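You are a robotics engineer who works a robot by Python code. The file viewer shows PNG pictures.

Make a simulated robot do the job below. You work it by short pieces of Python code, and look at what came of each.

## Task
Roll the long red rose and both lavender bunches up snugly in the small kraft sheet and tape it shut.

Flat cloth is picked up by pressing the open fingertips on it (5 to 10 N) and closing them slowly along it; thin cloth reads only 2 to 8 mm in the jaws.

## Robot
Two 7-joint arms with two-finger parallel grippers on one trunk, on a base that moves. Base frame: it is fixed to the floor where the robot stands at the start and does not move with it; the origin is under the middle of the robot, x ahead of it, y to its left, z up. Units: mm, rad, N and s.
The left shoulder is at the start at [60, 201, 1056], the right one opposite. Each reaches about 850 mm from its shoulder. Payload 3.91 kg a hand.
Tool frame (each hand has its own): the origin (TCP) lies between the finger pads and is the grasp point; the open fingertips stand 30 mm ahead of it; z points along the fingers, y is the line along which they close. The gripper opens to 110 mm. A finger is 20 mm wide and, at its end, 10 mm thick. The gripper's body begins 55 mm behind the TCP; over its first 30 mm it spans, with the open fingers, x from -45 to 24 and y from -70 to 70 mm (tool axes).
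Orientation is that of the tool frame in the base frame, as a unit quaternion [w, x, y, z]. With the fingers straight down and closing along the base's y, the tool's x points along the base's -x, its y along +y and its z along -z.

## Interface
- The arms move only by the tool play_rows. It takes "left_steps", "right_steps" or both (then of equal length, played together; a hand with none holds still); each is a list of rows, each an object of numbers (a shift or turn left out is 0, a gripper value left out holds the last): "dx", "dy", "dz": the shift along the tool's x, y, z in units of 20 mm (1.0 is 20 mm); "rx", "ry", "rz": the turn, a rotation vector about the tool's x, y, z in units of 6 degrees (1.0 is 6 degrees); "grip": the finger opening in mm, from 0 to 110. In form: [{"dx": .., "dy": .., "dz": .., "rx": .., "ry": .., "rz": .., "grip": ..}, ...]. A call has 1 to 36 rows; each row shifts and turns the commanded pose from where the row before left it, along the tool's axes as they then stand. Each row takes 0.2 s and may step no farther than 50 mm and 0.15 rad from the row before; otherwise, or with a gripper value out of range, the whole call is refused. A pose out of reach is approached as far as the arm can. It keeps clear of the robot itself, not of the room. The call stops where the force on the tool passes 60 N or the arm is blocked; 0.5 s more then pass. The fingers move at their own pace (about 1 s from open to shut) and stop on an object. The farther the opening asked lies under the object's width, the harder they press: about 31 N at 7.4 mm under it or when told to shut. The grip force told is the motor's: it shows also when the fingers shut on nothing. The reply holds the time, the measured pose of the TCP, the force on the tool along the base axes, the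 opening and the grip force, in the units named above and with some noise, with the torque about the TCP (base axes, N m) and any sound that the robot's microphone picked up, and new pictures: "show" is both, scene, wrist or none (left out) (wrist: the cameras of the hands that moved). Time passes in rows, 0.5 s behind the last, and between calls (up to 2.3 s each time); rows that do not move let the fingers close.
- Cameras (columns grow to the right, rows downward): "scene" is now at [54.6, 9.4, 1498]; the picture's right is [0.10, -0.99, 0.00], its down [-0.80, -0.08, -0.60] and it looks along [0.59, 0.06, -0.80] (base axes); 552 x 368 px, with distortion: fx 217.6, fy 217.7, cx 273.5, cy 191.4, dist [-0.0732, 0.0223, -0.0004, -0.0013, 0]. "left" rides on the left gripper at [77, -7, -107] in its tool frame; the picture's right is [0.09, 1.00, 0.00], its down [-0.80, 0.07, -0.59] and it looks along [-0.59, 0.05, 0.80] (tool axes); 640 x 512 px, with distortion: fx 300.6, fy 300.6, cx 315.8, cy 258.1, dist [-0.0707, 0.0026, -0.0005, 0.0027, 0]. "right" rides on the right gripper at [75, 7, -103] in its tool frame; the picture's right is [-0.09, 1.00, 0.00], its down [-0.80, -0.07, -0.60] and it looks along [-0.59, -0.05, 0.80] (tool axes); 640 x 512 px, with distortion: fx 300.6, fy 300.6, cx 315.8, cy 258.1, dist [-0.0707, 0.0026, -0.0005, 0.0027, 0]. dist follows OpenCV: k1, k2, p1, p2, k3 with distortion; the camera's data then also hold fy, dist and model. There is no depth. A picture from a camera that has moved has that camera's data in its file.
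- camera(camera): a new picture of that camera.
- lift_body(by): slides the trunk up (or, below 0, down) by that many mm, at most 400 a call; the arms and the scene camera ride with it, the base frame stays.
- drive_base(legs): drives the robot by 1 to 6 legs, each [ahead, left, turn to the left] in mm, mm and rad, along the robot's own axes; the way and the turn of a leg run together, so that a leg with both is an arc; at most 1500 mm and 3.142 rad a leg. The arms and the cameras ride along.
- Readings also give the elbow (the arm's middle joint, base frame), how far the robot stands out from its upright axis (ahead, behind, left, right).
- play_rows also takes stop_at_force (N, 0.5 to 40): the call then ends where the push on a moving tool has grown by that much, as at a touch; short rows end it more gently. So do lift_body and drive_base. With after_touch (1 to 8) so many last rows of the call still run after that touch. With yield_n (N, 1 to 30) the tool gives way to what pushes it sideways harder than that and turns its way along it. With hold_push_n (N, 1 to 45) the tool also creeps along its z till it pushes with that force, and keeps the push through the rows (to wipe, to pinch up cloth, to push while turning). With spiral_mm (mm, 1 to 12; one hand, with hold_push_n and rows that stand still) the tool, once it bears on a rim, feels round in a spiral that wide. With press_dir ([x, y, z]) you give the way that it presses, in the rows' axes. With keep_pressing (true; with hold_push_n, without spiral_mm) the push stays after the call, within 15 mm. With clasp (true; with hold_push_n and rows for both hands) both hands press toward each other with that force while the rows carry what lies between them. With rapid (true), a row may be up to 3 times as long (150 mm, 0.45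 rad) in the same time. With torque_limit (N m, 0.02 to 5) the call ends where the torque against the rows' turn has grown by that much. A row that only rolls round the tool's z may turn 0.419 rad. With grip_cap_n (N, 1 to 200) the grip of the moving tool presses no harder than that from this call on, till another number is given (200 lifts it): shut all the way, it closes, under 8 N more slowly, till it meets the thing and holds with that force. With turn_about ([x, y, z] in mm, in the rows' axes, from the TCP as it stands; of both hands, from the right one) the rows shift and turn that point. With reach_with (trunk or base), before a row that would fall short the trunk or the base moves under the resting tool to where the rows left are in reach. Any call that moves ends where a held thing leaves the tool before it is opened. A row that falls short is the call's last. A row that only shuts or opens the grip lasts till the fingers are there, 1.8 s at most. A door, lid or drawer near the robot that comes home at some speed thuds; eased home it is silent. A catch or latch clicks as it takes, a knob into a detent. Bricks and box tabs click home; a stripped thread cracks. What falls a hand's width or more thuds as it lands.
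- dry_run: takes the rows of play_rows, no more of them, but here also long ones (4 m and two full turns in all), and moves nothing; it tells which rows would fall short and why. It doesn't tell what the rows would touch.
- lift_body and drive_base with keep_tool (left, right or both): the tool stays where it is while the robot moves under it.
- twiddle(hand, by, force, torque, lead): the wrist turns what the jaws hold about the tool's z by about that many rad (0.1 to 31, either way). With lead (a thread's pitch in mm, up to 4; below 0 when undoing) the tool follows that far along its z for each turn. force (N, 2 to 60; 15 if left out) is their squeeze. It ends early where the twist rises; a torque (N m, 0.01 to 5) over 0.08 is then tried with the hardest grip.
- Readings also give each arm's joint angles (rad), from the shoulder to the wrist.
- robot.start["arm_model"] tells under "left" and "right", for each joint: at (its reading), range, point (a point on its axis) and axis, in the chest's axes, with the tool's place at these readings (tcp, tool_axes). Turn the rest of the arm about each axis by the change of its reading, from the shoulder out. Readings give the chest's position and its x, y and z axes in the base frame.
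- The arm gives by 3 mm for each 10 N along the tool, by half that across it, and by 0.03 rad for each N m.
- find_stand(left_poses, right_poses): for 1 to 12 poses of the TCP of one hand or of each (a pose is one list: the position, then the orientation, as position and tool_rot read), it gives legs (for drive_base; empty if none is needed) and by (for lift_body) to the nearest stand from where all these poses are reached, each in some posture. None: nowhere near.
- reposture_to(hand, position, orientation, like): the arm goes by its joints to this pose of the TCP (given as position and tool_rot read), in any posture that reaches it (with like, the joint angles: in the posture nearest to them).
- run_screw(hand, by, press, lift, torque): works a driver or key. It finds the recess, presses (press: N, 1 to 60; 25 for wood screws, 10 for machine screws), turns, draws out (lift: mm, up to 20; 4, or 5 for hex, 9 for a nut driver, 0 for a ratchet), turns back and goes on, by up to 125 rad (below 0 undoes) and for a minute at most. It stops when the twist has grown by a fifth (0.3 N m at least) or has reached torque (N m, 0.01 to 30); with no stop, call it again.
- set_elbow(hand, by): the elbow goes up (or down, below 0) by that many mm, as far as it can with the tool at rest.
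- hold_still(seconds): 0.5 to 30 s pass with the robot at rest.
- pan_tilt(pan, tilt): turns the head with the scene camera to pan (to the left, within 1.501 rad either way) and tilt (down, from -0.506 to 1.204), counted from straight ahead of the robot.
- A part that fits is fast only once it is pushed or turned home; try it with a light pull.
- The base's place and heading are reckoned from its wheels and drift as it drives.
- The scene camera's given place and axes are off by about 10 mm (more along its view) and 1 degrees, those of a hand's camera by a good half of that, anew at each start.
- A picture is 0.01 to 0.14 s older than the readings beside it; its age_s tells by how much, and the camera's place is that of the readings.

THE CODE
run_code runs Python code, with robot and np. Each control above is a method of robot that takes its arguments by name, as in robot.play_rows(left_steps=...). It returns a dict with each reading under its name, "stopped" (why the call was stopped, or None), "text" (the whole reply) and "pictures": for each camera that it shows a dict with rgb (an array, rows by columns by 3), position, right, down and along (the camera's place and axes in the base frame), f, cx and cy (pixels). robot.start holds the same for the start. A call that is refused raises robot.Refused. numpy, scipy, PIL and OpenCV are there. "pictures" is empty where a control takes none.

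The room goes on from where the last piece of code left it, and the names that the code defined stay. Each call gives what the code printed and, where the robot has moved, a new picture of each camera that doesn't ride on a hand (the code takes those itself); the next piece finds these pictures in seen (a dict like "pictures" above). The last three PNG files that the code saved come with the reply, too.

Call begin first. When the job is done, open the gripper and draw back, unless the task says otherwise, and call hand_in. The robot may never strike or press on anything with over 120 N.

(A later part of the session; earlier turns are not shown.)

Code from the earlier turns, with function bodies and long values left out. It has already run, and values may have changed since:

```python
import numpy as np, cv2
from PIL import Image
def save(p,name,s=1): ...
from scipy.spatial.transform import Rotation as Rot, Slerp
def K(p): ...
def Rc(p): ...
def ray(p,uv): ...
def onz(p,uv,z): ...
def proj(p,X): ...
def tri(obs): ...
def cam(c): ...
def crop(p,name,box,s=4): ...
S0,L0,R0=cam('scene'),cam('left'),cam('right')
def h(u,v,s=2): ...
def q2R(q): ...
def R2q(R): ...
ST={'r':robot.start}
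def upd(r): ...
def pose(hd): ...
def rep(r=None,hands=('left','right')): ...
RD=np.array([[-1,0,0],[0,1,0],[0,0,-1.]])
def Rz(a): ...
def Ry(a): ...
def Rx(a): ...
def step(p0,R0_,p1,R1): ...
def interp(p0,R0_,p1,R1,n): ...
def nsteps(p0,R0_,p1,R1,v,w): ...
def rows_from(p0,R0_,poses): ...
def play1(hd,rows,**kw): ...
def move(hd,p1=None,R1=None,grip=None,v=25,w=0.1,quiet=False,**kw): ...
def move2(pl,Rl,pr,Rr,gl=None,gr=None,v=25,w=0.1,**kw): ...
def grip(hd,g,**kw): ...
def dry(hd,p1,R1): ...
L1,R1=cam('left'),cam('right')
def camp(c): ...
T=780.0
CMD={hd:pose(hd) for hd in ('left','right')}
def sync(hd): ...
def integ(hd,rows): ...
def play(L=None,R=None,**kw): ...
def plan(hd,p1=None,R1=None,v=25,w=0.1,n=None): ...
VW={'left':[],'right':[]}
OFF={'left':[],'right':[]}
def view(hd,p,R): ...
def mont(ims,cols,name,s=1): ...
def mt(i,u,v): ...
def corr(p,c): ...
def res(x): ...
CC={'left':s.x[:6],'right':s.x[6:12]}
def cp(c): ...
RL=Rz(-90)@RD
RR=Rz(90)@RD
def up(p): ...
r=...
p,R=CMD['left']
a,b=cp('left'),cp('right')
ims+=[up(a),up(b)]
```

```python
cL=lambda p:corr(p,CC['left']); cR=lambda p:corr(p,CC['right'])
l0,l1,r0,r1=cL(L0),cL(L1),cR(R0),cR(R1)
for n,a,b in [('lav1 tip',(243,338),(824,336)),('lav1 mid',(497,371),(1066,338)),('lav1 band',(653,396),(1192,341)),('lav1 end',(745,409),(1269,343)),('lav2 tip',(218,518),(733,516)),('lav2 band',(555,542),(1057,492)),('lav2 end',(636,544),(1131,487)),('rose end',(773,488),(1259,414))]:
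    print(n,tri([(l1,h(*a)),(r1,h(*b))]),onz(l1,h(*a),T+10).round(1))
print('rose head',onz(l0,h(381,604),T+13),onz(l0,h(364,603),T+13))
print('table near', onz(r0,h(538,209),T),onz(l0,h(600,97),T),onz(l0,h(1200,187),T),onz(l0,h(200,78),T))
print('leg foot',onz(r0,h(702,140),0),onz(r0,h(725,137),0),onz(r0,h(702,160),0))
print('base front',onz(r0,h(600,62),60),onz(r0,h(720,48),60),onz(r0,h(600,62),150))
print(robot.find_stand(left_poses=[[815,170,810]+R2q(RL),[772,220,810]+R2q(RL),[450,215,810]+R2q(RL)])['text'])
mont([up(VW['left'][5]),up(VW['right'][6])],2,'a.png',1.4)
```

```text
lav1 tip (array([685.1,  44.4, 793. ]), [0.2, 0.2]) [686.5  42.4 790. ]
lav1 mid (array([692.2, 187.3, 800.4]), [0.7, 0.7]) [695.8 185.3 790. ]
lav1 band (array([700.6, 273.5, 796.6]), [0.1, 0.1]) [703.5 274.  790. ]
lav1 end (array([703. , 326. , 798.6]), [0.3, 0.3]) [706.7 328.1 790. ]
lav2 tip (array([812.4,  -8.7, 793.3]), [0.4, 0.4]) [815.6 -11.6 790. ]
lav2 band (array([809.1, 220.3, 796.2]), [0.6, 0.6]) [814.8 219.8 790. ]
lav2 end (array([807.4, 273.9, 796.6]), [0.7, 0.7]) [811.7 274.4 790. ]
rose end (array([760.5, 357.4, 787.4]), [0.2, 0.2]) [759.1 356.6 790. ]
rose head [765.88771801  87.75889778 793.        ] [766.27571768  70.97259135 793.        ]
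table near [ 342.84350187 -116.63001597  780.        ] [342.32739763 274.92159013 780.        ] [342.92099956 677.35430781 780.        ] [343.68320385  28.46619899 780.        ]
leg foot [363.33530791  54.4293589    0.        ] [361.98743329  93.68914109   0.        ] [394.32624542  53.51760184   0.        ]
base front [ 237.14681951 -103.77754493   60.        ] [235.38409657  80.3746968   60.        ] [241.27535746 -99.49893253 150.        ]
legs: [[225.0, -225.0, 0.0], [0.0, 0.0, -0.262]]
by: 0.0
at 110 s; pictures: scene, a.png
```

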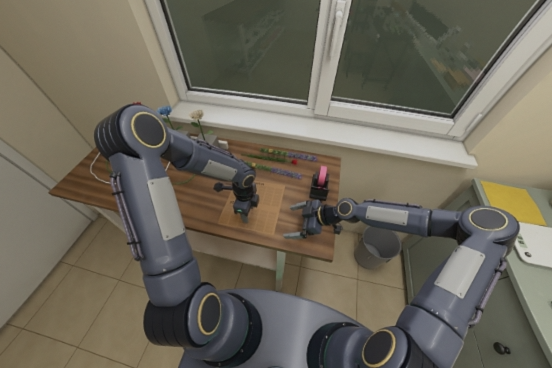

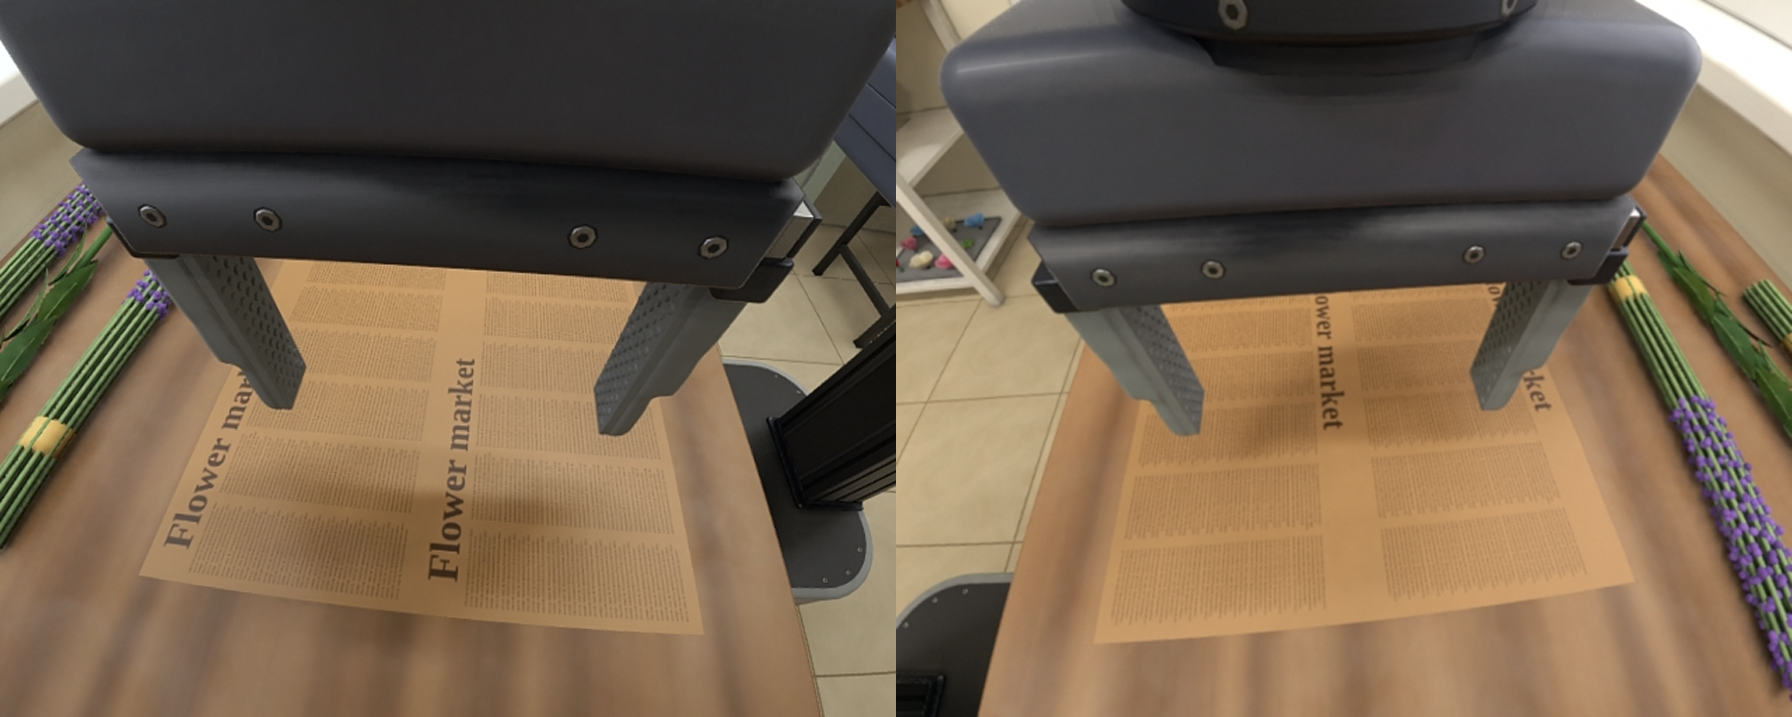

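```python
move('right',[400,30,835],Rx(52)@RR)
move('left',[480,217,816],RL,grip=60)
r=move('left',[480,217,806],RL,v=1.0,stop_at_force=3)
r=play1('left',[{}]*5,hold_push_n=3); rep(r,('left',))
rows=[{'dy':-68/20/17}]*17
r=play1('left',rows,hold_push_n=3); rep(r,('left',))
p,R=CMD['left']
move('left',p+[0,0,40],RL,v=8)
a,b=cp('left'),cp('right'); mont([up(a),up(b)],2,'a.png',1.4)
```

```text
right p [400.   29.4 834.2] z [-0.    0.79 -0.62] y [-1. -0.  0.] F [-0.7, -0.8, 0.1] open 110.2 gf 0.0
left p [479.4 217.5 812.6] z [ 0.  0. -1.] y [1. 0. 0.] F [-0.7, -0.3, -0.1] open 59.4 gf 0.1
left p [479.2 217.  811.5] z [ 0.  0. -1.] y [1. 0. 0.] F [0.3, 1.1, -1.3] open 59.4 gf 0.1
STOPPED stopped in row 7 (left hand): the force on the tool changed by as much as was asked; the commanded pose now lies on the row's line, as far along as the tool got
left p [479.1 217.2 811.3] z [-0.  0. -1.] y [ 1.  0. -0.] F [-0.3, 0.9, 4.1] open 59.4 gf 0.0
left p [411.3 217.  811. ] z [ 0.  0. -1.] y [1. 0. 0.] F [1.5, -0.4, 2.6] open 59.5 gf 0.1
left p [410.2 217.4 849.8] z [ 0.  0. -1.] y [ 1.   -0.01  0.  ] F [0.3, -0.8, -0.3] open 59.6 gf 0.1
at 121 s; pictures: scene, a.png
```

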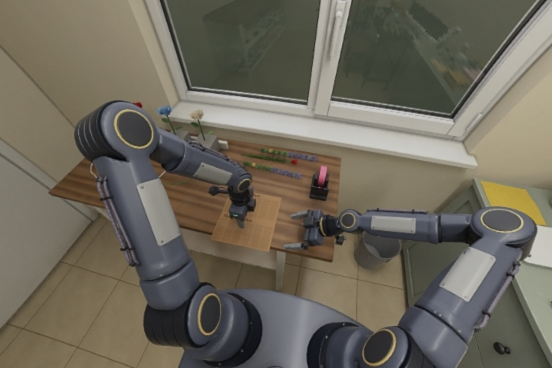

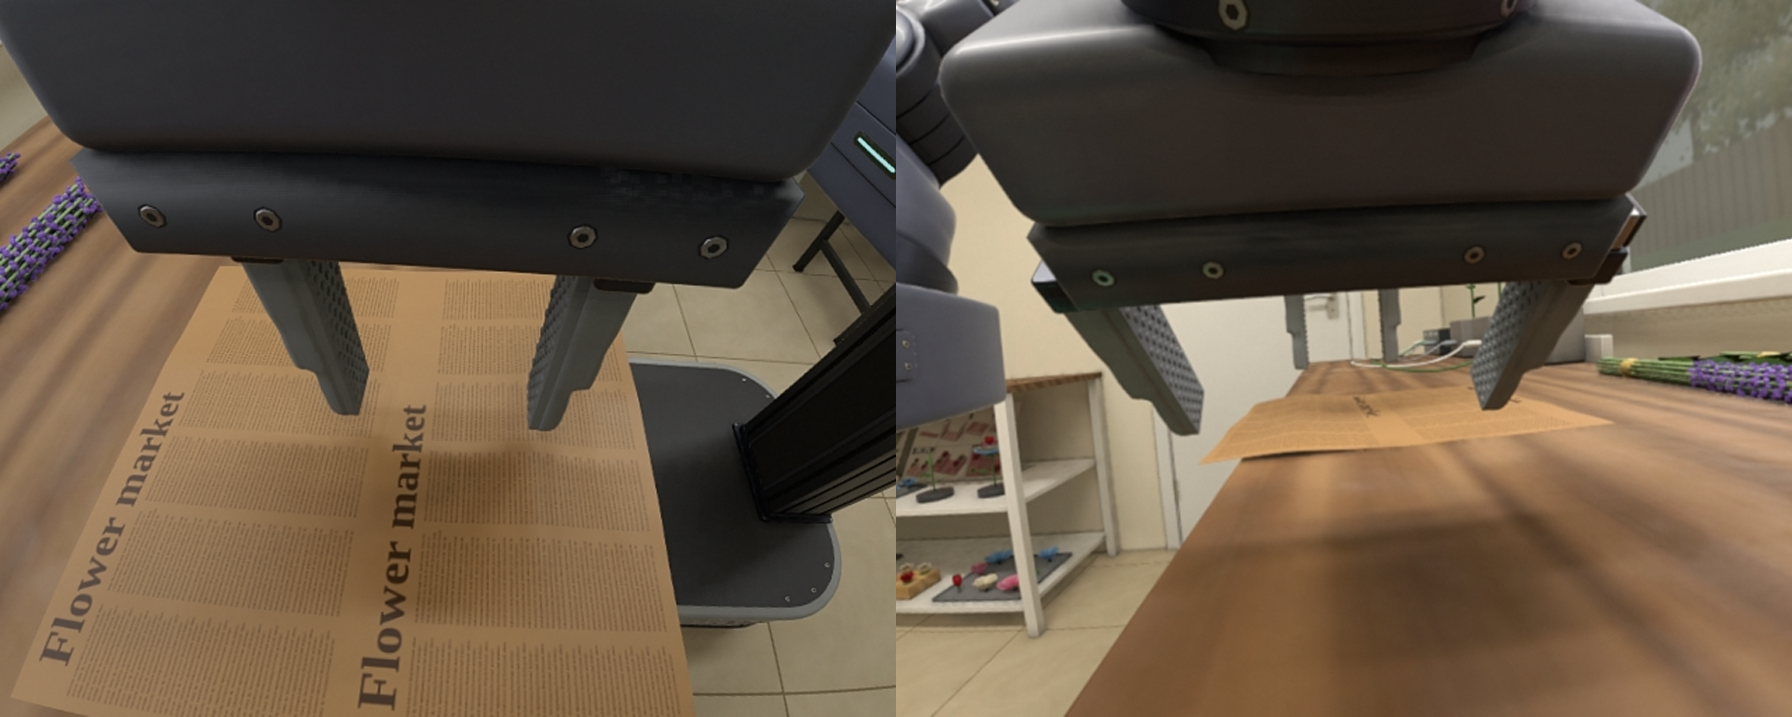

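```python
def ortho(p,z,xr,yr,s=3,grid=20,name=None):
    xs=np.arange(xr[1],xr[0],-1/s); ys=np.arange(yr[1],yr[0],-1/s)
    Y,X=np.meshgrid(ys,xs)
    P=np.stack([X,Y,np.full_like(X,z)],-1).reshape(-1,3)
    c=(P-p['position'])@Rc(p); n=c[:,:2]/np.maximum(c[:,2:],1e-3); r2=(n**2).sum(1,keepdims=True)
    k1,k2,p1,p2,_=p['dist']; x,y=n[:,:1],n[:,1:]
    f=1+k1*r2+k2*r2**2
    u=(x*f+2*p1*x*y+p2*(r2+2*x*x))*p['f']+p['cx']; v=(y*f+p1*(r2+2*y*y)+2*p2*x*y)*p['fy']+p['cy']
    u[r2>3.5]=-10
    im=cv2.remap(p['rgb'],u.reshape(X.shape).astype('f4'),v.reshape(X.shape).astype('f4'),cv2.INTER_CUBIC)
    if grid:
        o=im.copy()
        for x in range(int(np.ceil(xr[0]/grid))*grid,int(xr[1]),grid):
            r_=int(round((xr[1]-x)*s)); cv2.line(o,(0,r_),(im.shape[1],r_),(0,255,255),1); cv2.putText(im,str(x),(2,r_-2),0,0.4,(255,255,255),1);cv2.putText(o,str(x),(2,r_-2),0,0.4,(255,255,255),1)
        for y in range(int(np.ceil(yr[0]/grid))*grid,int(yr[1]),grid):
            c_=int(round((yr[1]-y)*s)); cv2.line(o,(c_,0),(c_,im.shape[0]),(0,255,255),1); cv2.putText(im,str(y),(c_+2,12),0,0.4,(255,255,255),1);cv2.putText(o,str(y),(c_+2,12),0,0.4,(255,255,255),1)
        im=cv2.addWeighted(im,0.7,o,0.3,0)
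    if name: Image.fromarray(im).save(name)
    return im
move2([410,230,960],RD,[400,-60,980],RD,gl=110)
pl,pr=pose('left')[0],pose('right')[0]
r=upd(robot.drive_base(legs=[[100,0,0]])); rep(r); print(r['robot x, y, heading'])
def resync(hd):
    # estimate command from a small symmetric wiggle-free reading
    sync(hd)
sync('left');sync('right')
move('left',[470,215,1000],Ry(10)@RD)
A=cp('left')
move('left',[720,200,960],RD)
B=cp('left')
ortho(A,T+1,(300,620),(60,380),name='a.png'); ortho(B,T+11,(660,860),(-30,390),name='b.png')
```

```text
left p [408.8 230.6 960.8] z [ 0. -0. -1.] y [0. 1. 0.] F [-0.3, -0.2, 0.0] open 110.0 gf 0.0
right p [399.6 -60.8 978.7] z [-0. -0. -1.] y [-0.  1. -0.] F [0.0, 0.3, -0.3] open 110.2 gf 0.1
left p [482.3 230.4 960.7] z [ 0.  0. -1.] y [0.01 1.   0.  ] F [0.2, 0.4, 1.2] open 110.0 gf 0.0
right p [471.7 -61.6 980.2] z [ 0. -0. -1.] y [-0.  1. -0.] F [0.8, -0.7, 0.8] open 110.2 gf 0.0
STOPPED stopped in leg 1: the robot was blocked (the scanner: something stands in the base's way); the commanded pose is now the measured one
[74.7, 2.4, -0.003]
left p [469.4 216.  999.1] z [-0.17  0.   -0.99] y [ 0.  1. -0.] F [-0.3, 0.3, -0.3] open 110.0 gf 0.1
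left p [718.3 199.6 958.7] z [-0. -0. -1.] y [-0.  1. -0.] F [0.0, -0.5, -0.3] open 110.0 gf 0.1
at 132 s; pictures: scene, a.png, b.png
```

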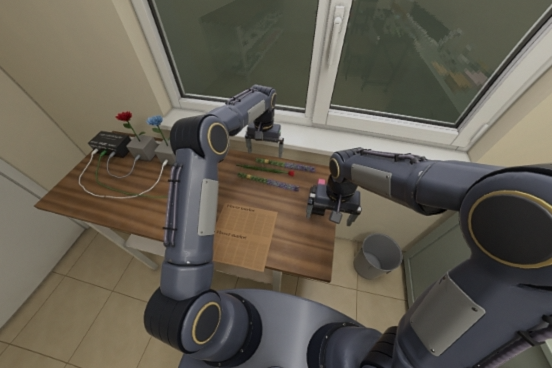

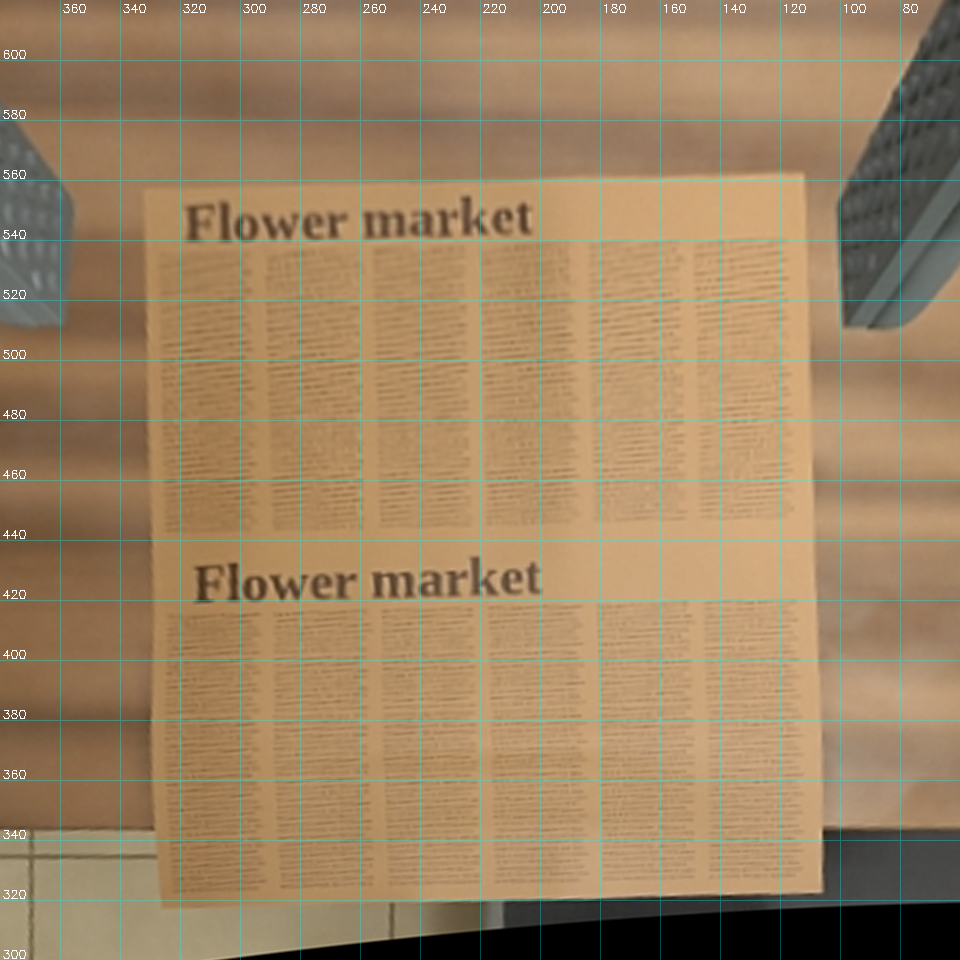

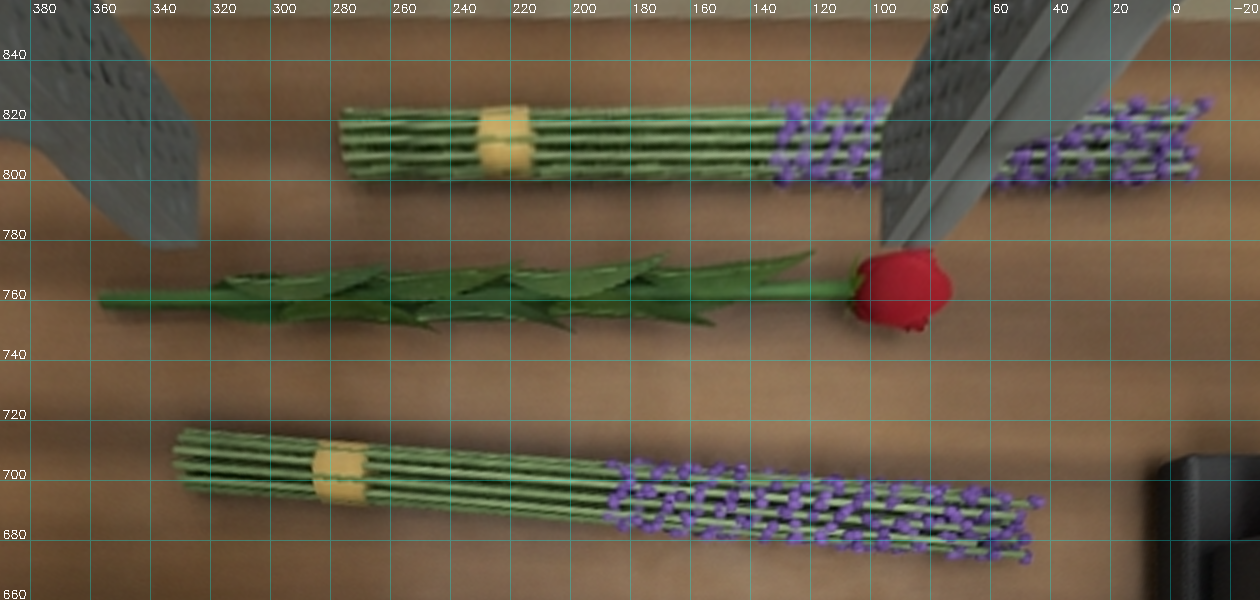

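```python
def RLab(al=0,be=0,yaw=0): return Rz(yaw)@Ry(-al)@Rx(-be)@RL
def RRab(al=0,be=0,yaw=0): return Rz(yaw)@Ry(-al)@Rx(be)@RR
def fix(hd,n=1):
    # re-estimate the command offset in free air
    p,R=CMD[hd]; m,Rm=pose(hd)
    print('off',hd,(m-p).round(1),np.degrees(Rot.from_matrix(Rm@R.T).as_rotvec()).round(2))
Rg=RLab(0,0,-4.4)
move('left',[697,205,900],Rg,grip=45)
move('left',[697,205,840],Rg); fix('left')
a=cp('left')
ortho(a,T+11,(640,780),(120,330),s=4,name='b.png'); Image.fromarray(up(a)).save('a.png')
```

```text
left p [696.5 203.8 898.3] z [ 0. -0. -1.] y [ 1.   -0.07  0.  ] F [-0.3, -0.5, 0.2] open 44.6 gf 0.1
left p [695.1 204.5 839.4] z [ 0.  0. -1.] y [ 1.   -0.07  0.  ] F [-0.3, 0.1, -0.3] open 44.6 gf 0.1
off left [-1.9 -0.5 -0.6] [0.  0.  0.1]
at 137 s; pictures: scene, b.png, a.png
```

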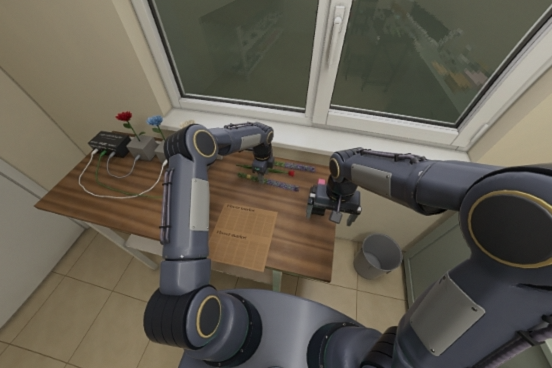

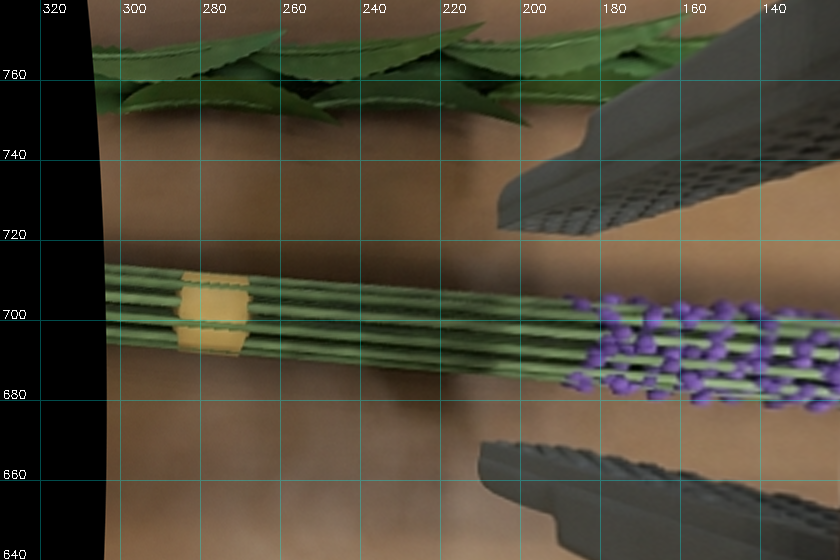

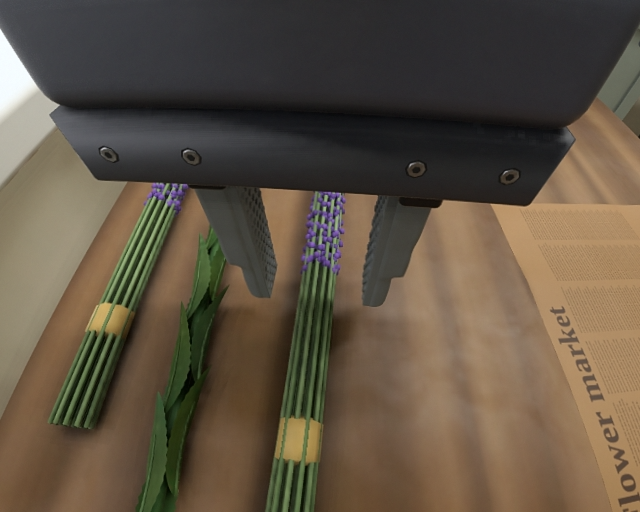

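```python
move('left',[698,205,813],Rg,v=8)
r=play1('left',[{'grip':0}]+[{}]*5,grip_cap_n=6); rep(r,('left',))
r=upd(robot.hold_still(seconds=1)); rep(r,('left',))
move('left',[698,205,870],Rg,v=10)
r=upd(robot.hold_still(seconds=2)); rep(r,('left',))
a=cp('left'); Image.fromarray(up(a)).save('a.png')
```

```text
left p [698.  205.5 813.7] z [ 0.  0. -1.] y [ 1.   -0.07  0.  ] F [0.3, 0.1, 0.2] open 44.6 gf 0.1
left p [697.9 205.4 813.9] z [ 0. -0. -1.] y [ 1.   -0.07  0.  ] F [-0.3, -0.8, 0.6] open 21.5 gf 4.9
left p [697.9 205.4 813.9] z [ 0. -0. -1.] y [ 1.   -0.07  0.  ] F [0.2, -0.1, 0.0] open 21.5 gf 4.9
left p [696.9 203.9 870.4] z [ 0. -0. -1.] y [ 1.   -0.07  0.  ] F [-0.2, -0.6, -0.9] open 21.5 gf 5.3
left p [697.1 203.5 870. ] z [ 0. -0. -1.] y [ 1.   -0.07  0.  ] F [-0.4, -0.3, -0.7] open 21.5 gf 5.2
at 146 s; pictures: scene, a.png
```

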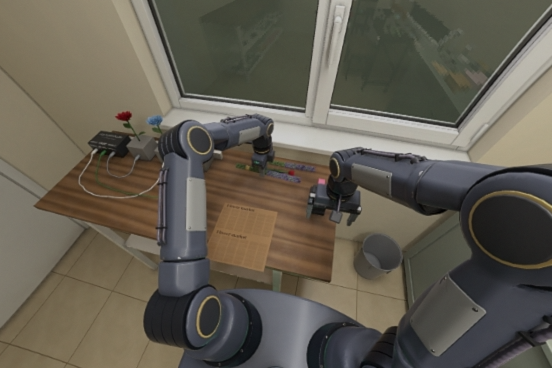

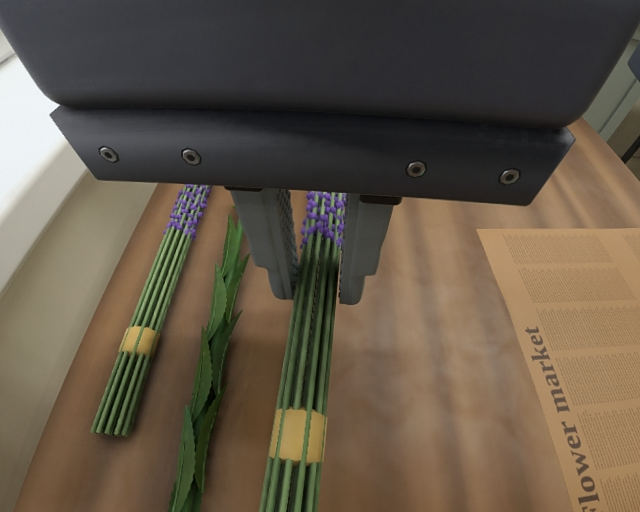

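```python
Rp=RLab(0,0,1.3)
move('left',[430,226,870],Rp,v=20)
move('left',[430,226,822],Rp,v=12)
move('left',[430,226,815],Rp,v=3); fix('left')
r=play1('left',[{'grip':30},{},{},{},{'grip':40},{},{}]); rep(r,('left',))
move('left',[430,226,880],Rp,v=12)
a=cp('left'); Image.fromarray(up(a)).save('a.png')
Rg=RLab(10,0,0)
dry('left',[812,148,812],Rg)
```

```text
left p [575.4 213.1 869.6] z [ 0. -0. -1.] y [ 1.   -0.03  0.  ] F [-0.9, 0.0, 0.1] open 15.7 gf 0.0
STOPPED stopped in row 8 (left hand): the held thing left the tool; the commanded pose is now the measured one
left p [430.9 227.3 822.5] z [-0. -0. -1.] y [ 1.    0.02 -0.  ] F [0.3, 0.0, -0.5] open 0.0 gf 23.2
left p [432.  226.3 817. ] z [-0.01 -0.   -1.  ] y [ 1.    0.02 -0.01] F [-0.1, -0.1, 0.0] open 0.0 gf 23.2
off left [2.  0.3 2. ] [-0.    0.32 -0.17]
left p [431.9 226.  817.2] z [ 0.  0. -1.] y [1.   0.02 0.  ] F [0.3, 0.1, -0.6] open 40.2 gf 0.1
left p [430.4 226.2 881.2] z [ 0.  0. -1.] y [1.   0.02 0.  ] F [-0.4, -0.2, -0.2] open 40.2 gf 0.0
every row is in reach
at 157 s; pictures: scene, a.png
```

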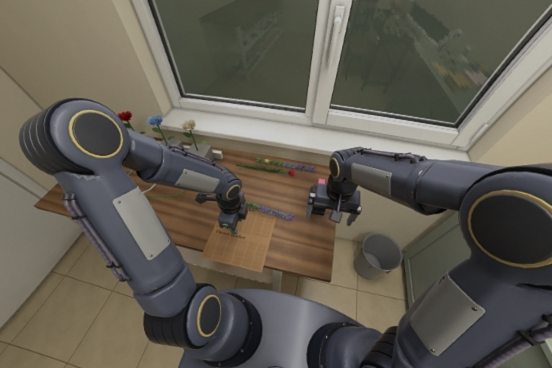

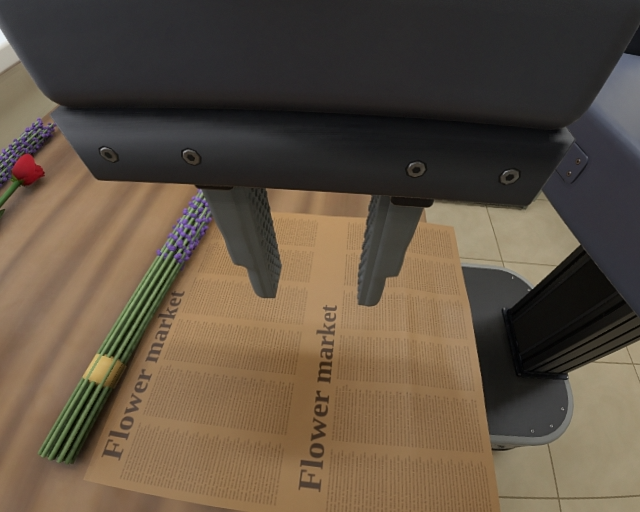

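```python
print(ST['r']['text'][-600:])
move('left',[540,215,920],RL)
a=cp('left')
move('left',[520,200,980],RD)
b=cp('left')
mont([ortho(a,T+11,(480,660),(30,370),s=3),ortho(b,T+11,(480,660),(30,370),s=3)],1,'a.png')
```

```text
.0, -0.001]
right_contact_force: [0.1, -0.1, 0.1]
right_wrist_torque: [-0.02, 0.0, -0.02]
right_opening: 110.2
right_gripper_force: 0.1
right_joint angles: [-0.834, 0.543, -0.456, 1.866, -0.113, 0.929, 0.49]
right_elbow: [249.6, -180.1, 1370.9]
left joints allow a turn about the tool's z of: [2.269, -5.585]
trunk travel left (down, up): [-500.0, 90.0]
robot x, y, heading: [74.8, 2.4, -0.003]
stands out: [454.0, 287.0, 394.0, 298.0]
chest position: [73.6, 0.4, 1054.9]
chest axes: [[1.0, -0.002, -0.0014], [0.002, 1.0, -0.0005], [0.0014, 0.0005, 1.0]]
head pan, tilt: [0.25, 0.929]
stops so far: 1
left p [540.6 214.9 919.3] z [-0. -0. -1.] y [ 1. -0. -0.] F [-0.1, -0.1, -1.3] open 40.2 gf 0.1
left p [521.1 200.8 981.5] z [ 0.  0. -1.] y [0. 1. 0.] F [0.2, 0.2, 0.5] open 40.2 gf 0.0
at 162 s; pictures: scene, a.png
```

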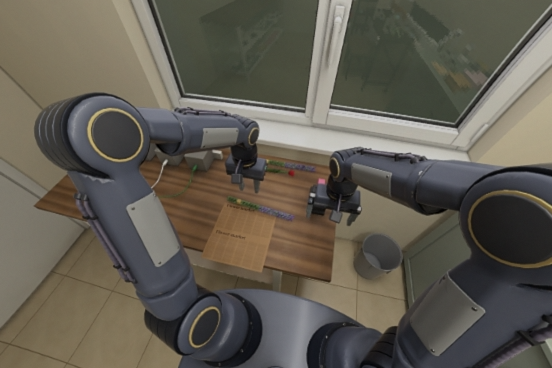

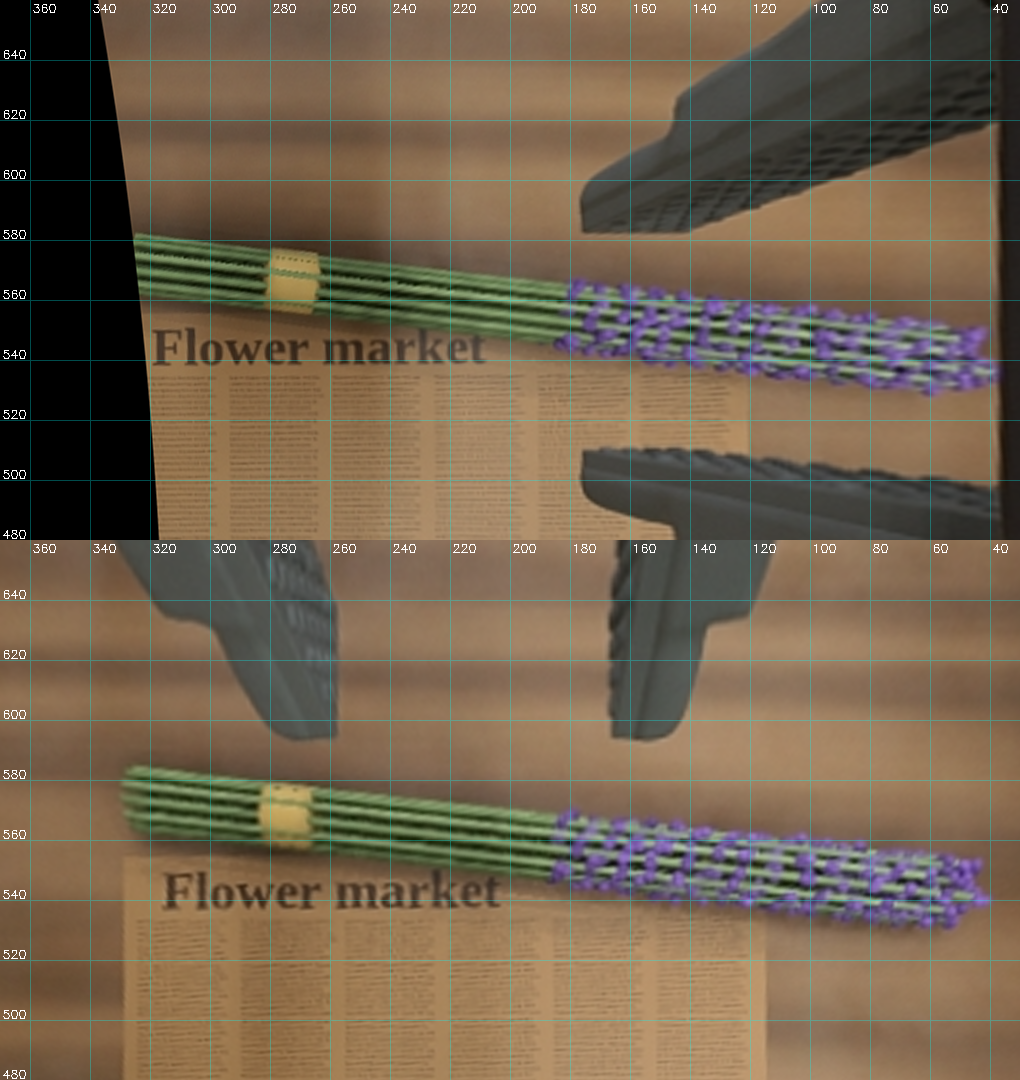

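```python
class Halt(Exception): pass
def mv(hd,p,R=None,**kw):
    r=move(hd,p,R,**kw)
    if r['stopped'] and 'stop_at_force' not in kw: raise Halt(r['stopped'])
    return r
def mvx(hd,p,R,tol=0.7,**kw):
    # move and trim the residual in free air
    r=mv(hd,p,R,quiet=True,**kw)
    e=pose(hd)[0]-np.array(p)
    if np.linalg.norm(e)>tol and np.linalg.norm(e)<6:
        CMD[hd]=(CMD[hd][0]+e*0.8,CMD[hd][1]); r=mv(hd,p,R,quiet=True)
    rep(r,(hd,)); return r
Rg=RLab(0,0,-6.4)
mv('left',[558,196,900],Rg,grip=45)
mvx('left',[558,196,825],Rg)
mv('right',[430,20,900],Rz(-25)@Rx(50)@RR); mv('right',[430,20,840],Rz(-25)@Rx(50)@RR)
r=mv('left',[558,196,808],Rg,v=1.5,stop_at_force=3)
p,R=CMD['left']; mv('left',p+[0,0,0.7],R)
r=play1('left',[{'grip':0}]+[{}]*5,grip_cap_n=12); rep(r,('left',))
a0,b0=cp('left'),cp('right')
p,R=CMD['left']; mv('left',p+[0,0,10],R,v=3)
r=upd(robot.hold_still(seconds=3)); rep(r,('left',))
a,b=cp('left'),cp('right'); mont([up(a0),up(b0),up(a),up(b)],2,'a.png',1.3)
```

```text
left p [558.4 196.5 900.9] z [-0.01  0.   -1.  ] y [ 0.99 -0.11 -0.01] F [0.1, -0.5, 0.7] open 45.2 gf 0.1
left p [558.2 195.3 825.8] z [-0.01  0.   -1.  ] y [ 0.99 -0.11 -0.01] F [0.4, -0.1, -0.5] open 45.2 gf 0.1
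right p [430.4  17.8 898.9] z [ 0.32  0.69 -0.64] y [-0.91  0.42  0.  ] F [0.2, -0.1, -0.1] open 110.2 gf 0.0
right p [428.6  20.8 839.5] z [ 0.33  0.69 -0.64] y [-0.9   0.43 -0.  ] F [-0.3, -0.3, 0.0] open 110.2 gf 0.1
left p [557.5 195.6 810. ] z [-0.01  0.   -1.  ] y [ 0.99 -0.11 -0.01] F [1.1, -0.8, 0.1] open 45.2 gf 0.1
STOPPED stopped in row 12 (left hand): the force on the tool changed by as much as was asked; the commanded pose now lies on the row's line, as far along as the tool got
left p [557.5 195.6 810.1] z [-0.01  0.   -1.  ] y [ 0.99 -0.11 -0.01] F [-0.2, 1.0, 0.7] open 45.2 gf 0.2
left p [557.1 196.3 811.5] z [-0.01  0.   -1.  ] y [ 0.99 -0.11 -0.01] F [-0.5, -1.3, 1.3] open 21.2 gf 10.7
left p [557.8 195.2 820.5] z [-0.  0. -1.] y [ 0.99 -0.11 -0.  ] F [-0.5, 0.0, -0.2] open 21.2 gf 10.5
left p [557.9 195.1 820.4] z [-0.  0. -1.] y [ 0.99 -0.11 -0.  ] F [-0.9, -0.6, 0.2] open 21.2 gf 11.3
at 183 s; pictures: scene, a.png
```

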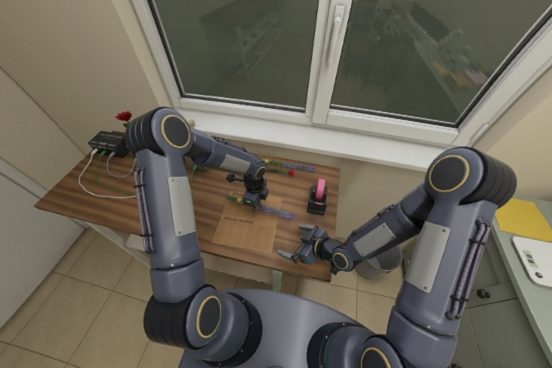

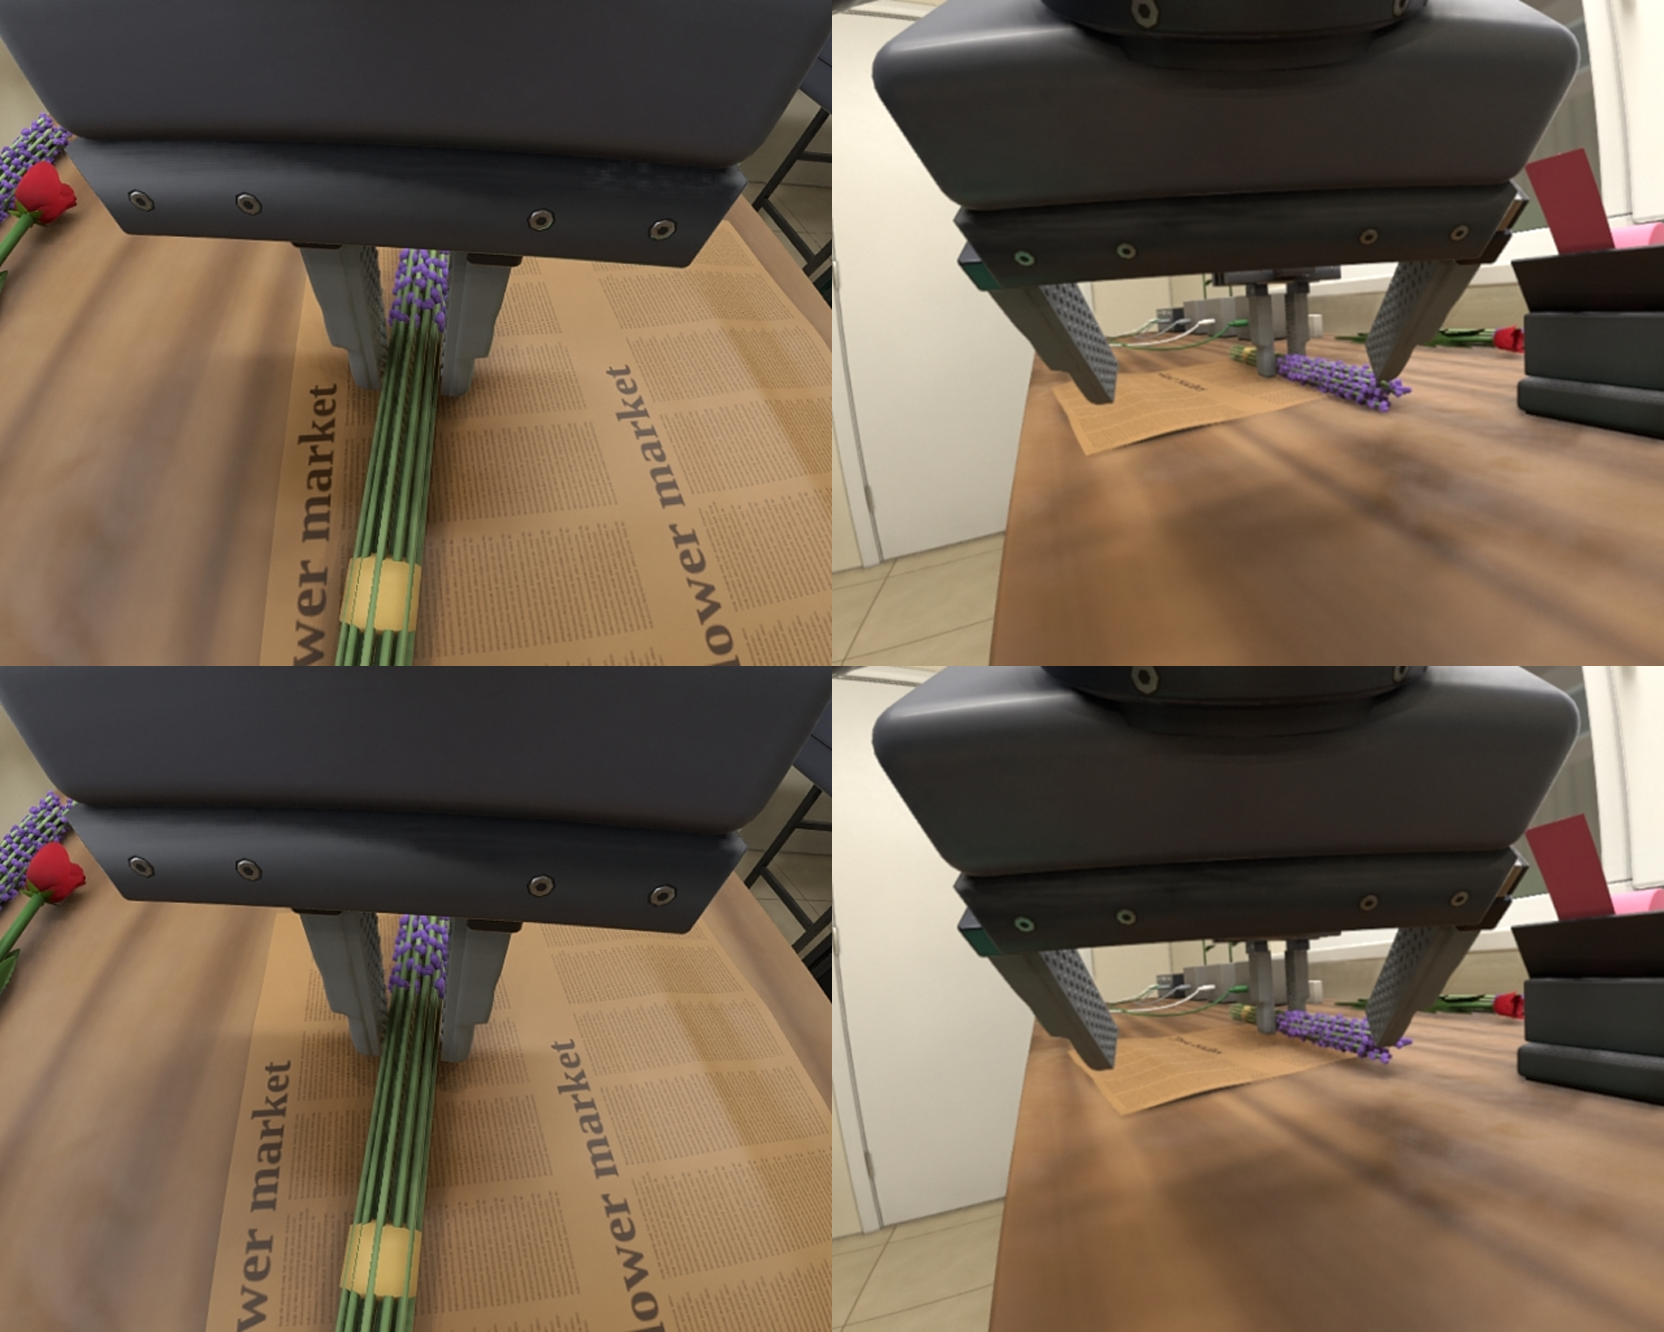

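```python
p,R=CMD['left']; mv('left',p+[0,0,10],R,v=3)
r=upd(robot.hold_still(seconds=2)); rep(r,('left',))
a,b=cp('left'),cp('right'); mont([up(a),up(b)],2,'a.png',1.3)
mv('right',[430,40,930],Rx(25)@RR)
b=cp('right'); ortho(b,T+1,(300,660),(60,380),name='b.png',s=2.5)
```

```text
left p [559.6 194.5 830.8] z [-0.  0. -1.] y [ 0.99 -0.11 -0.  ] F [0.3, -1.4, -0.3] open 21.2 gf 10.5
left p [559.5 194.6 830.4] z [-0.  0. -1.] y [ 0.99 -0.11 -0.  ] F [-0.1, 0.0, 0.2] open 21.2 gf 11.3
right p [429.5  40.7 930.7] z [ 0.01  0.43 -0.9 ] y [-1.    0.01 -0.  ] F [-0.1, 0.0, 0.2] open 110.2 gf 0.0
at 188 s; pictures: scene, a.png, b.png
```

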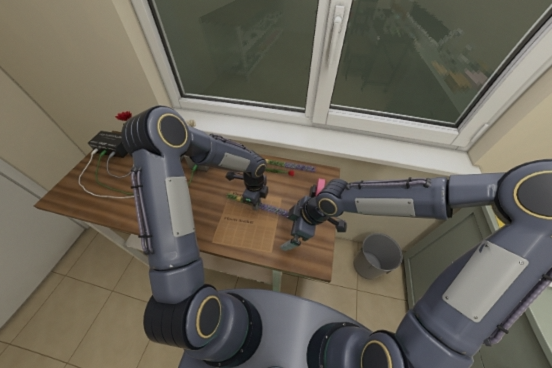

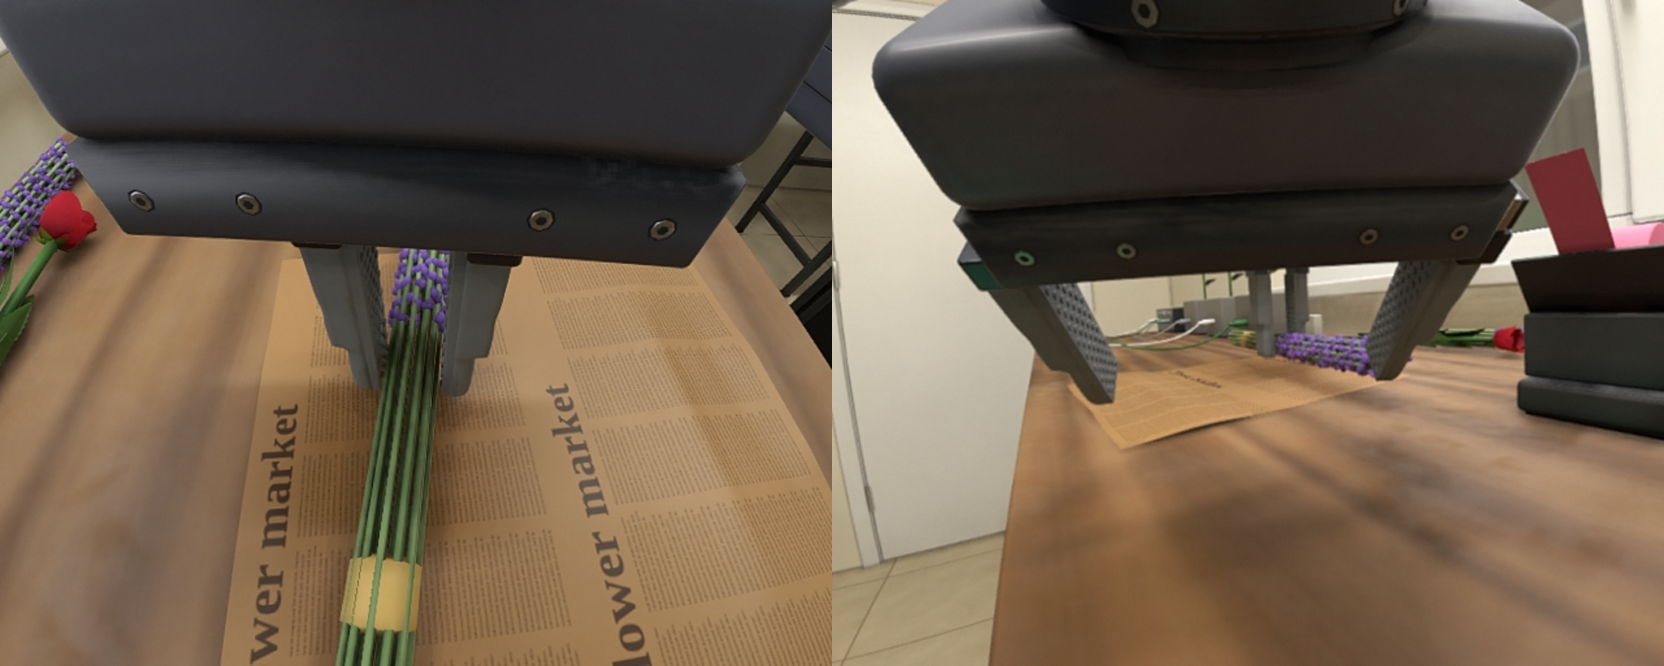

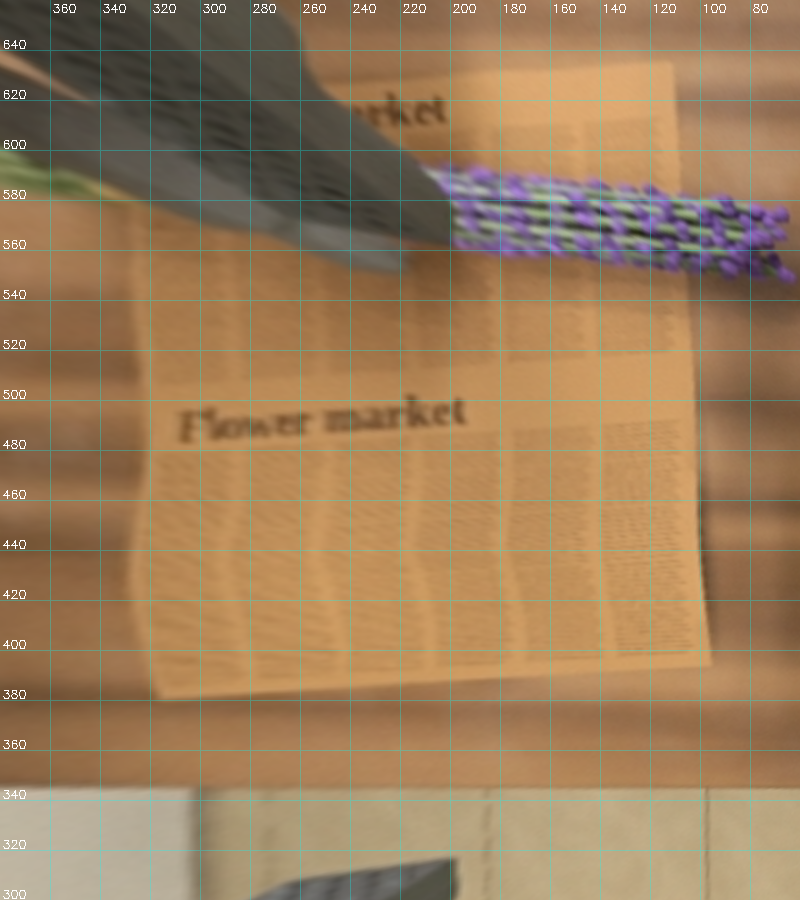

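```python
r=upd(robot.hold_still(seconds=4)); rep(r)
b2=cp('right'); mont([ortho(b,T+1,(300,660),(60,380),s=2.2),ortho(b2,T+1,(300,660),(60,380),s=2.2)],2,'b.png')
```

```text
left p [559.6 194.2 830.5] z [-0.  0. -1.] y [ 0.99 -0.11 -0.  ] F [0.8, 0.7, -0.9] open 21.2 gf 10.9
right p [429.5  40.7 930.8] z [ 0.    0.43 -0.9 ] y [-1.  0. -0.] F [0.4, -0.5, -0.4] open 110.2 gf 0.0
at 192 s; pictures: scene, b.png
```

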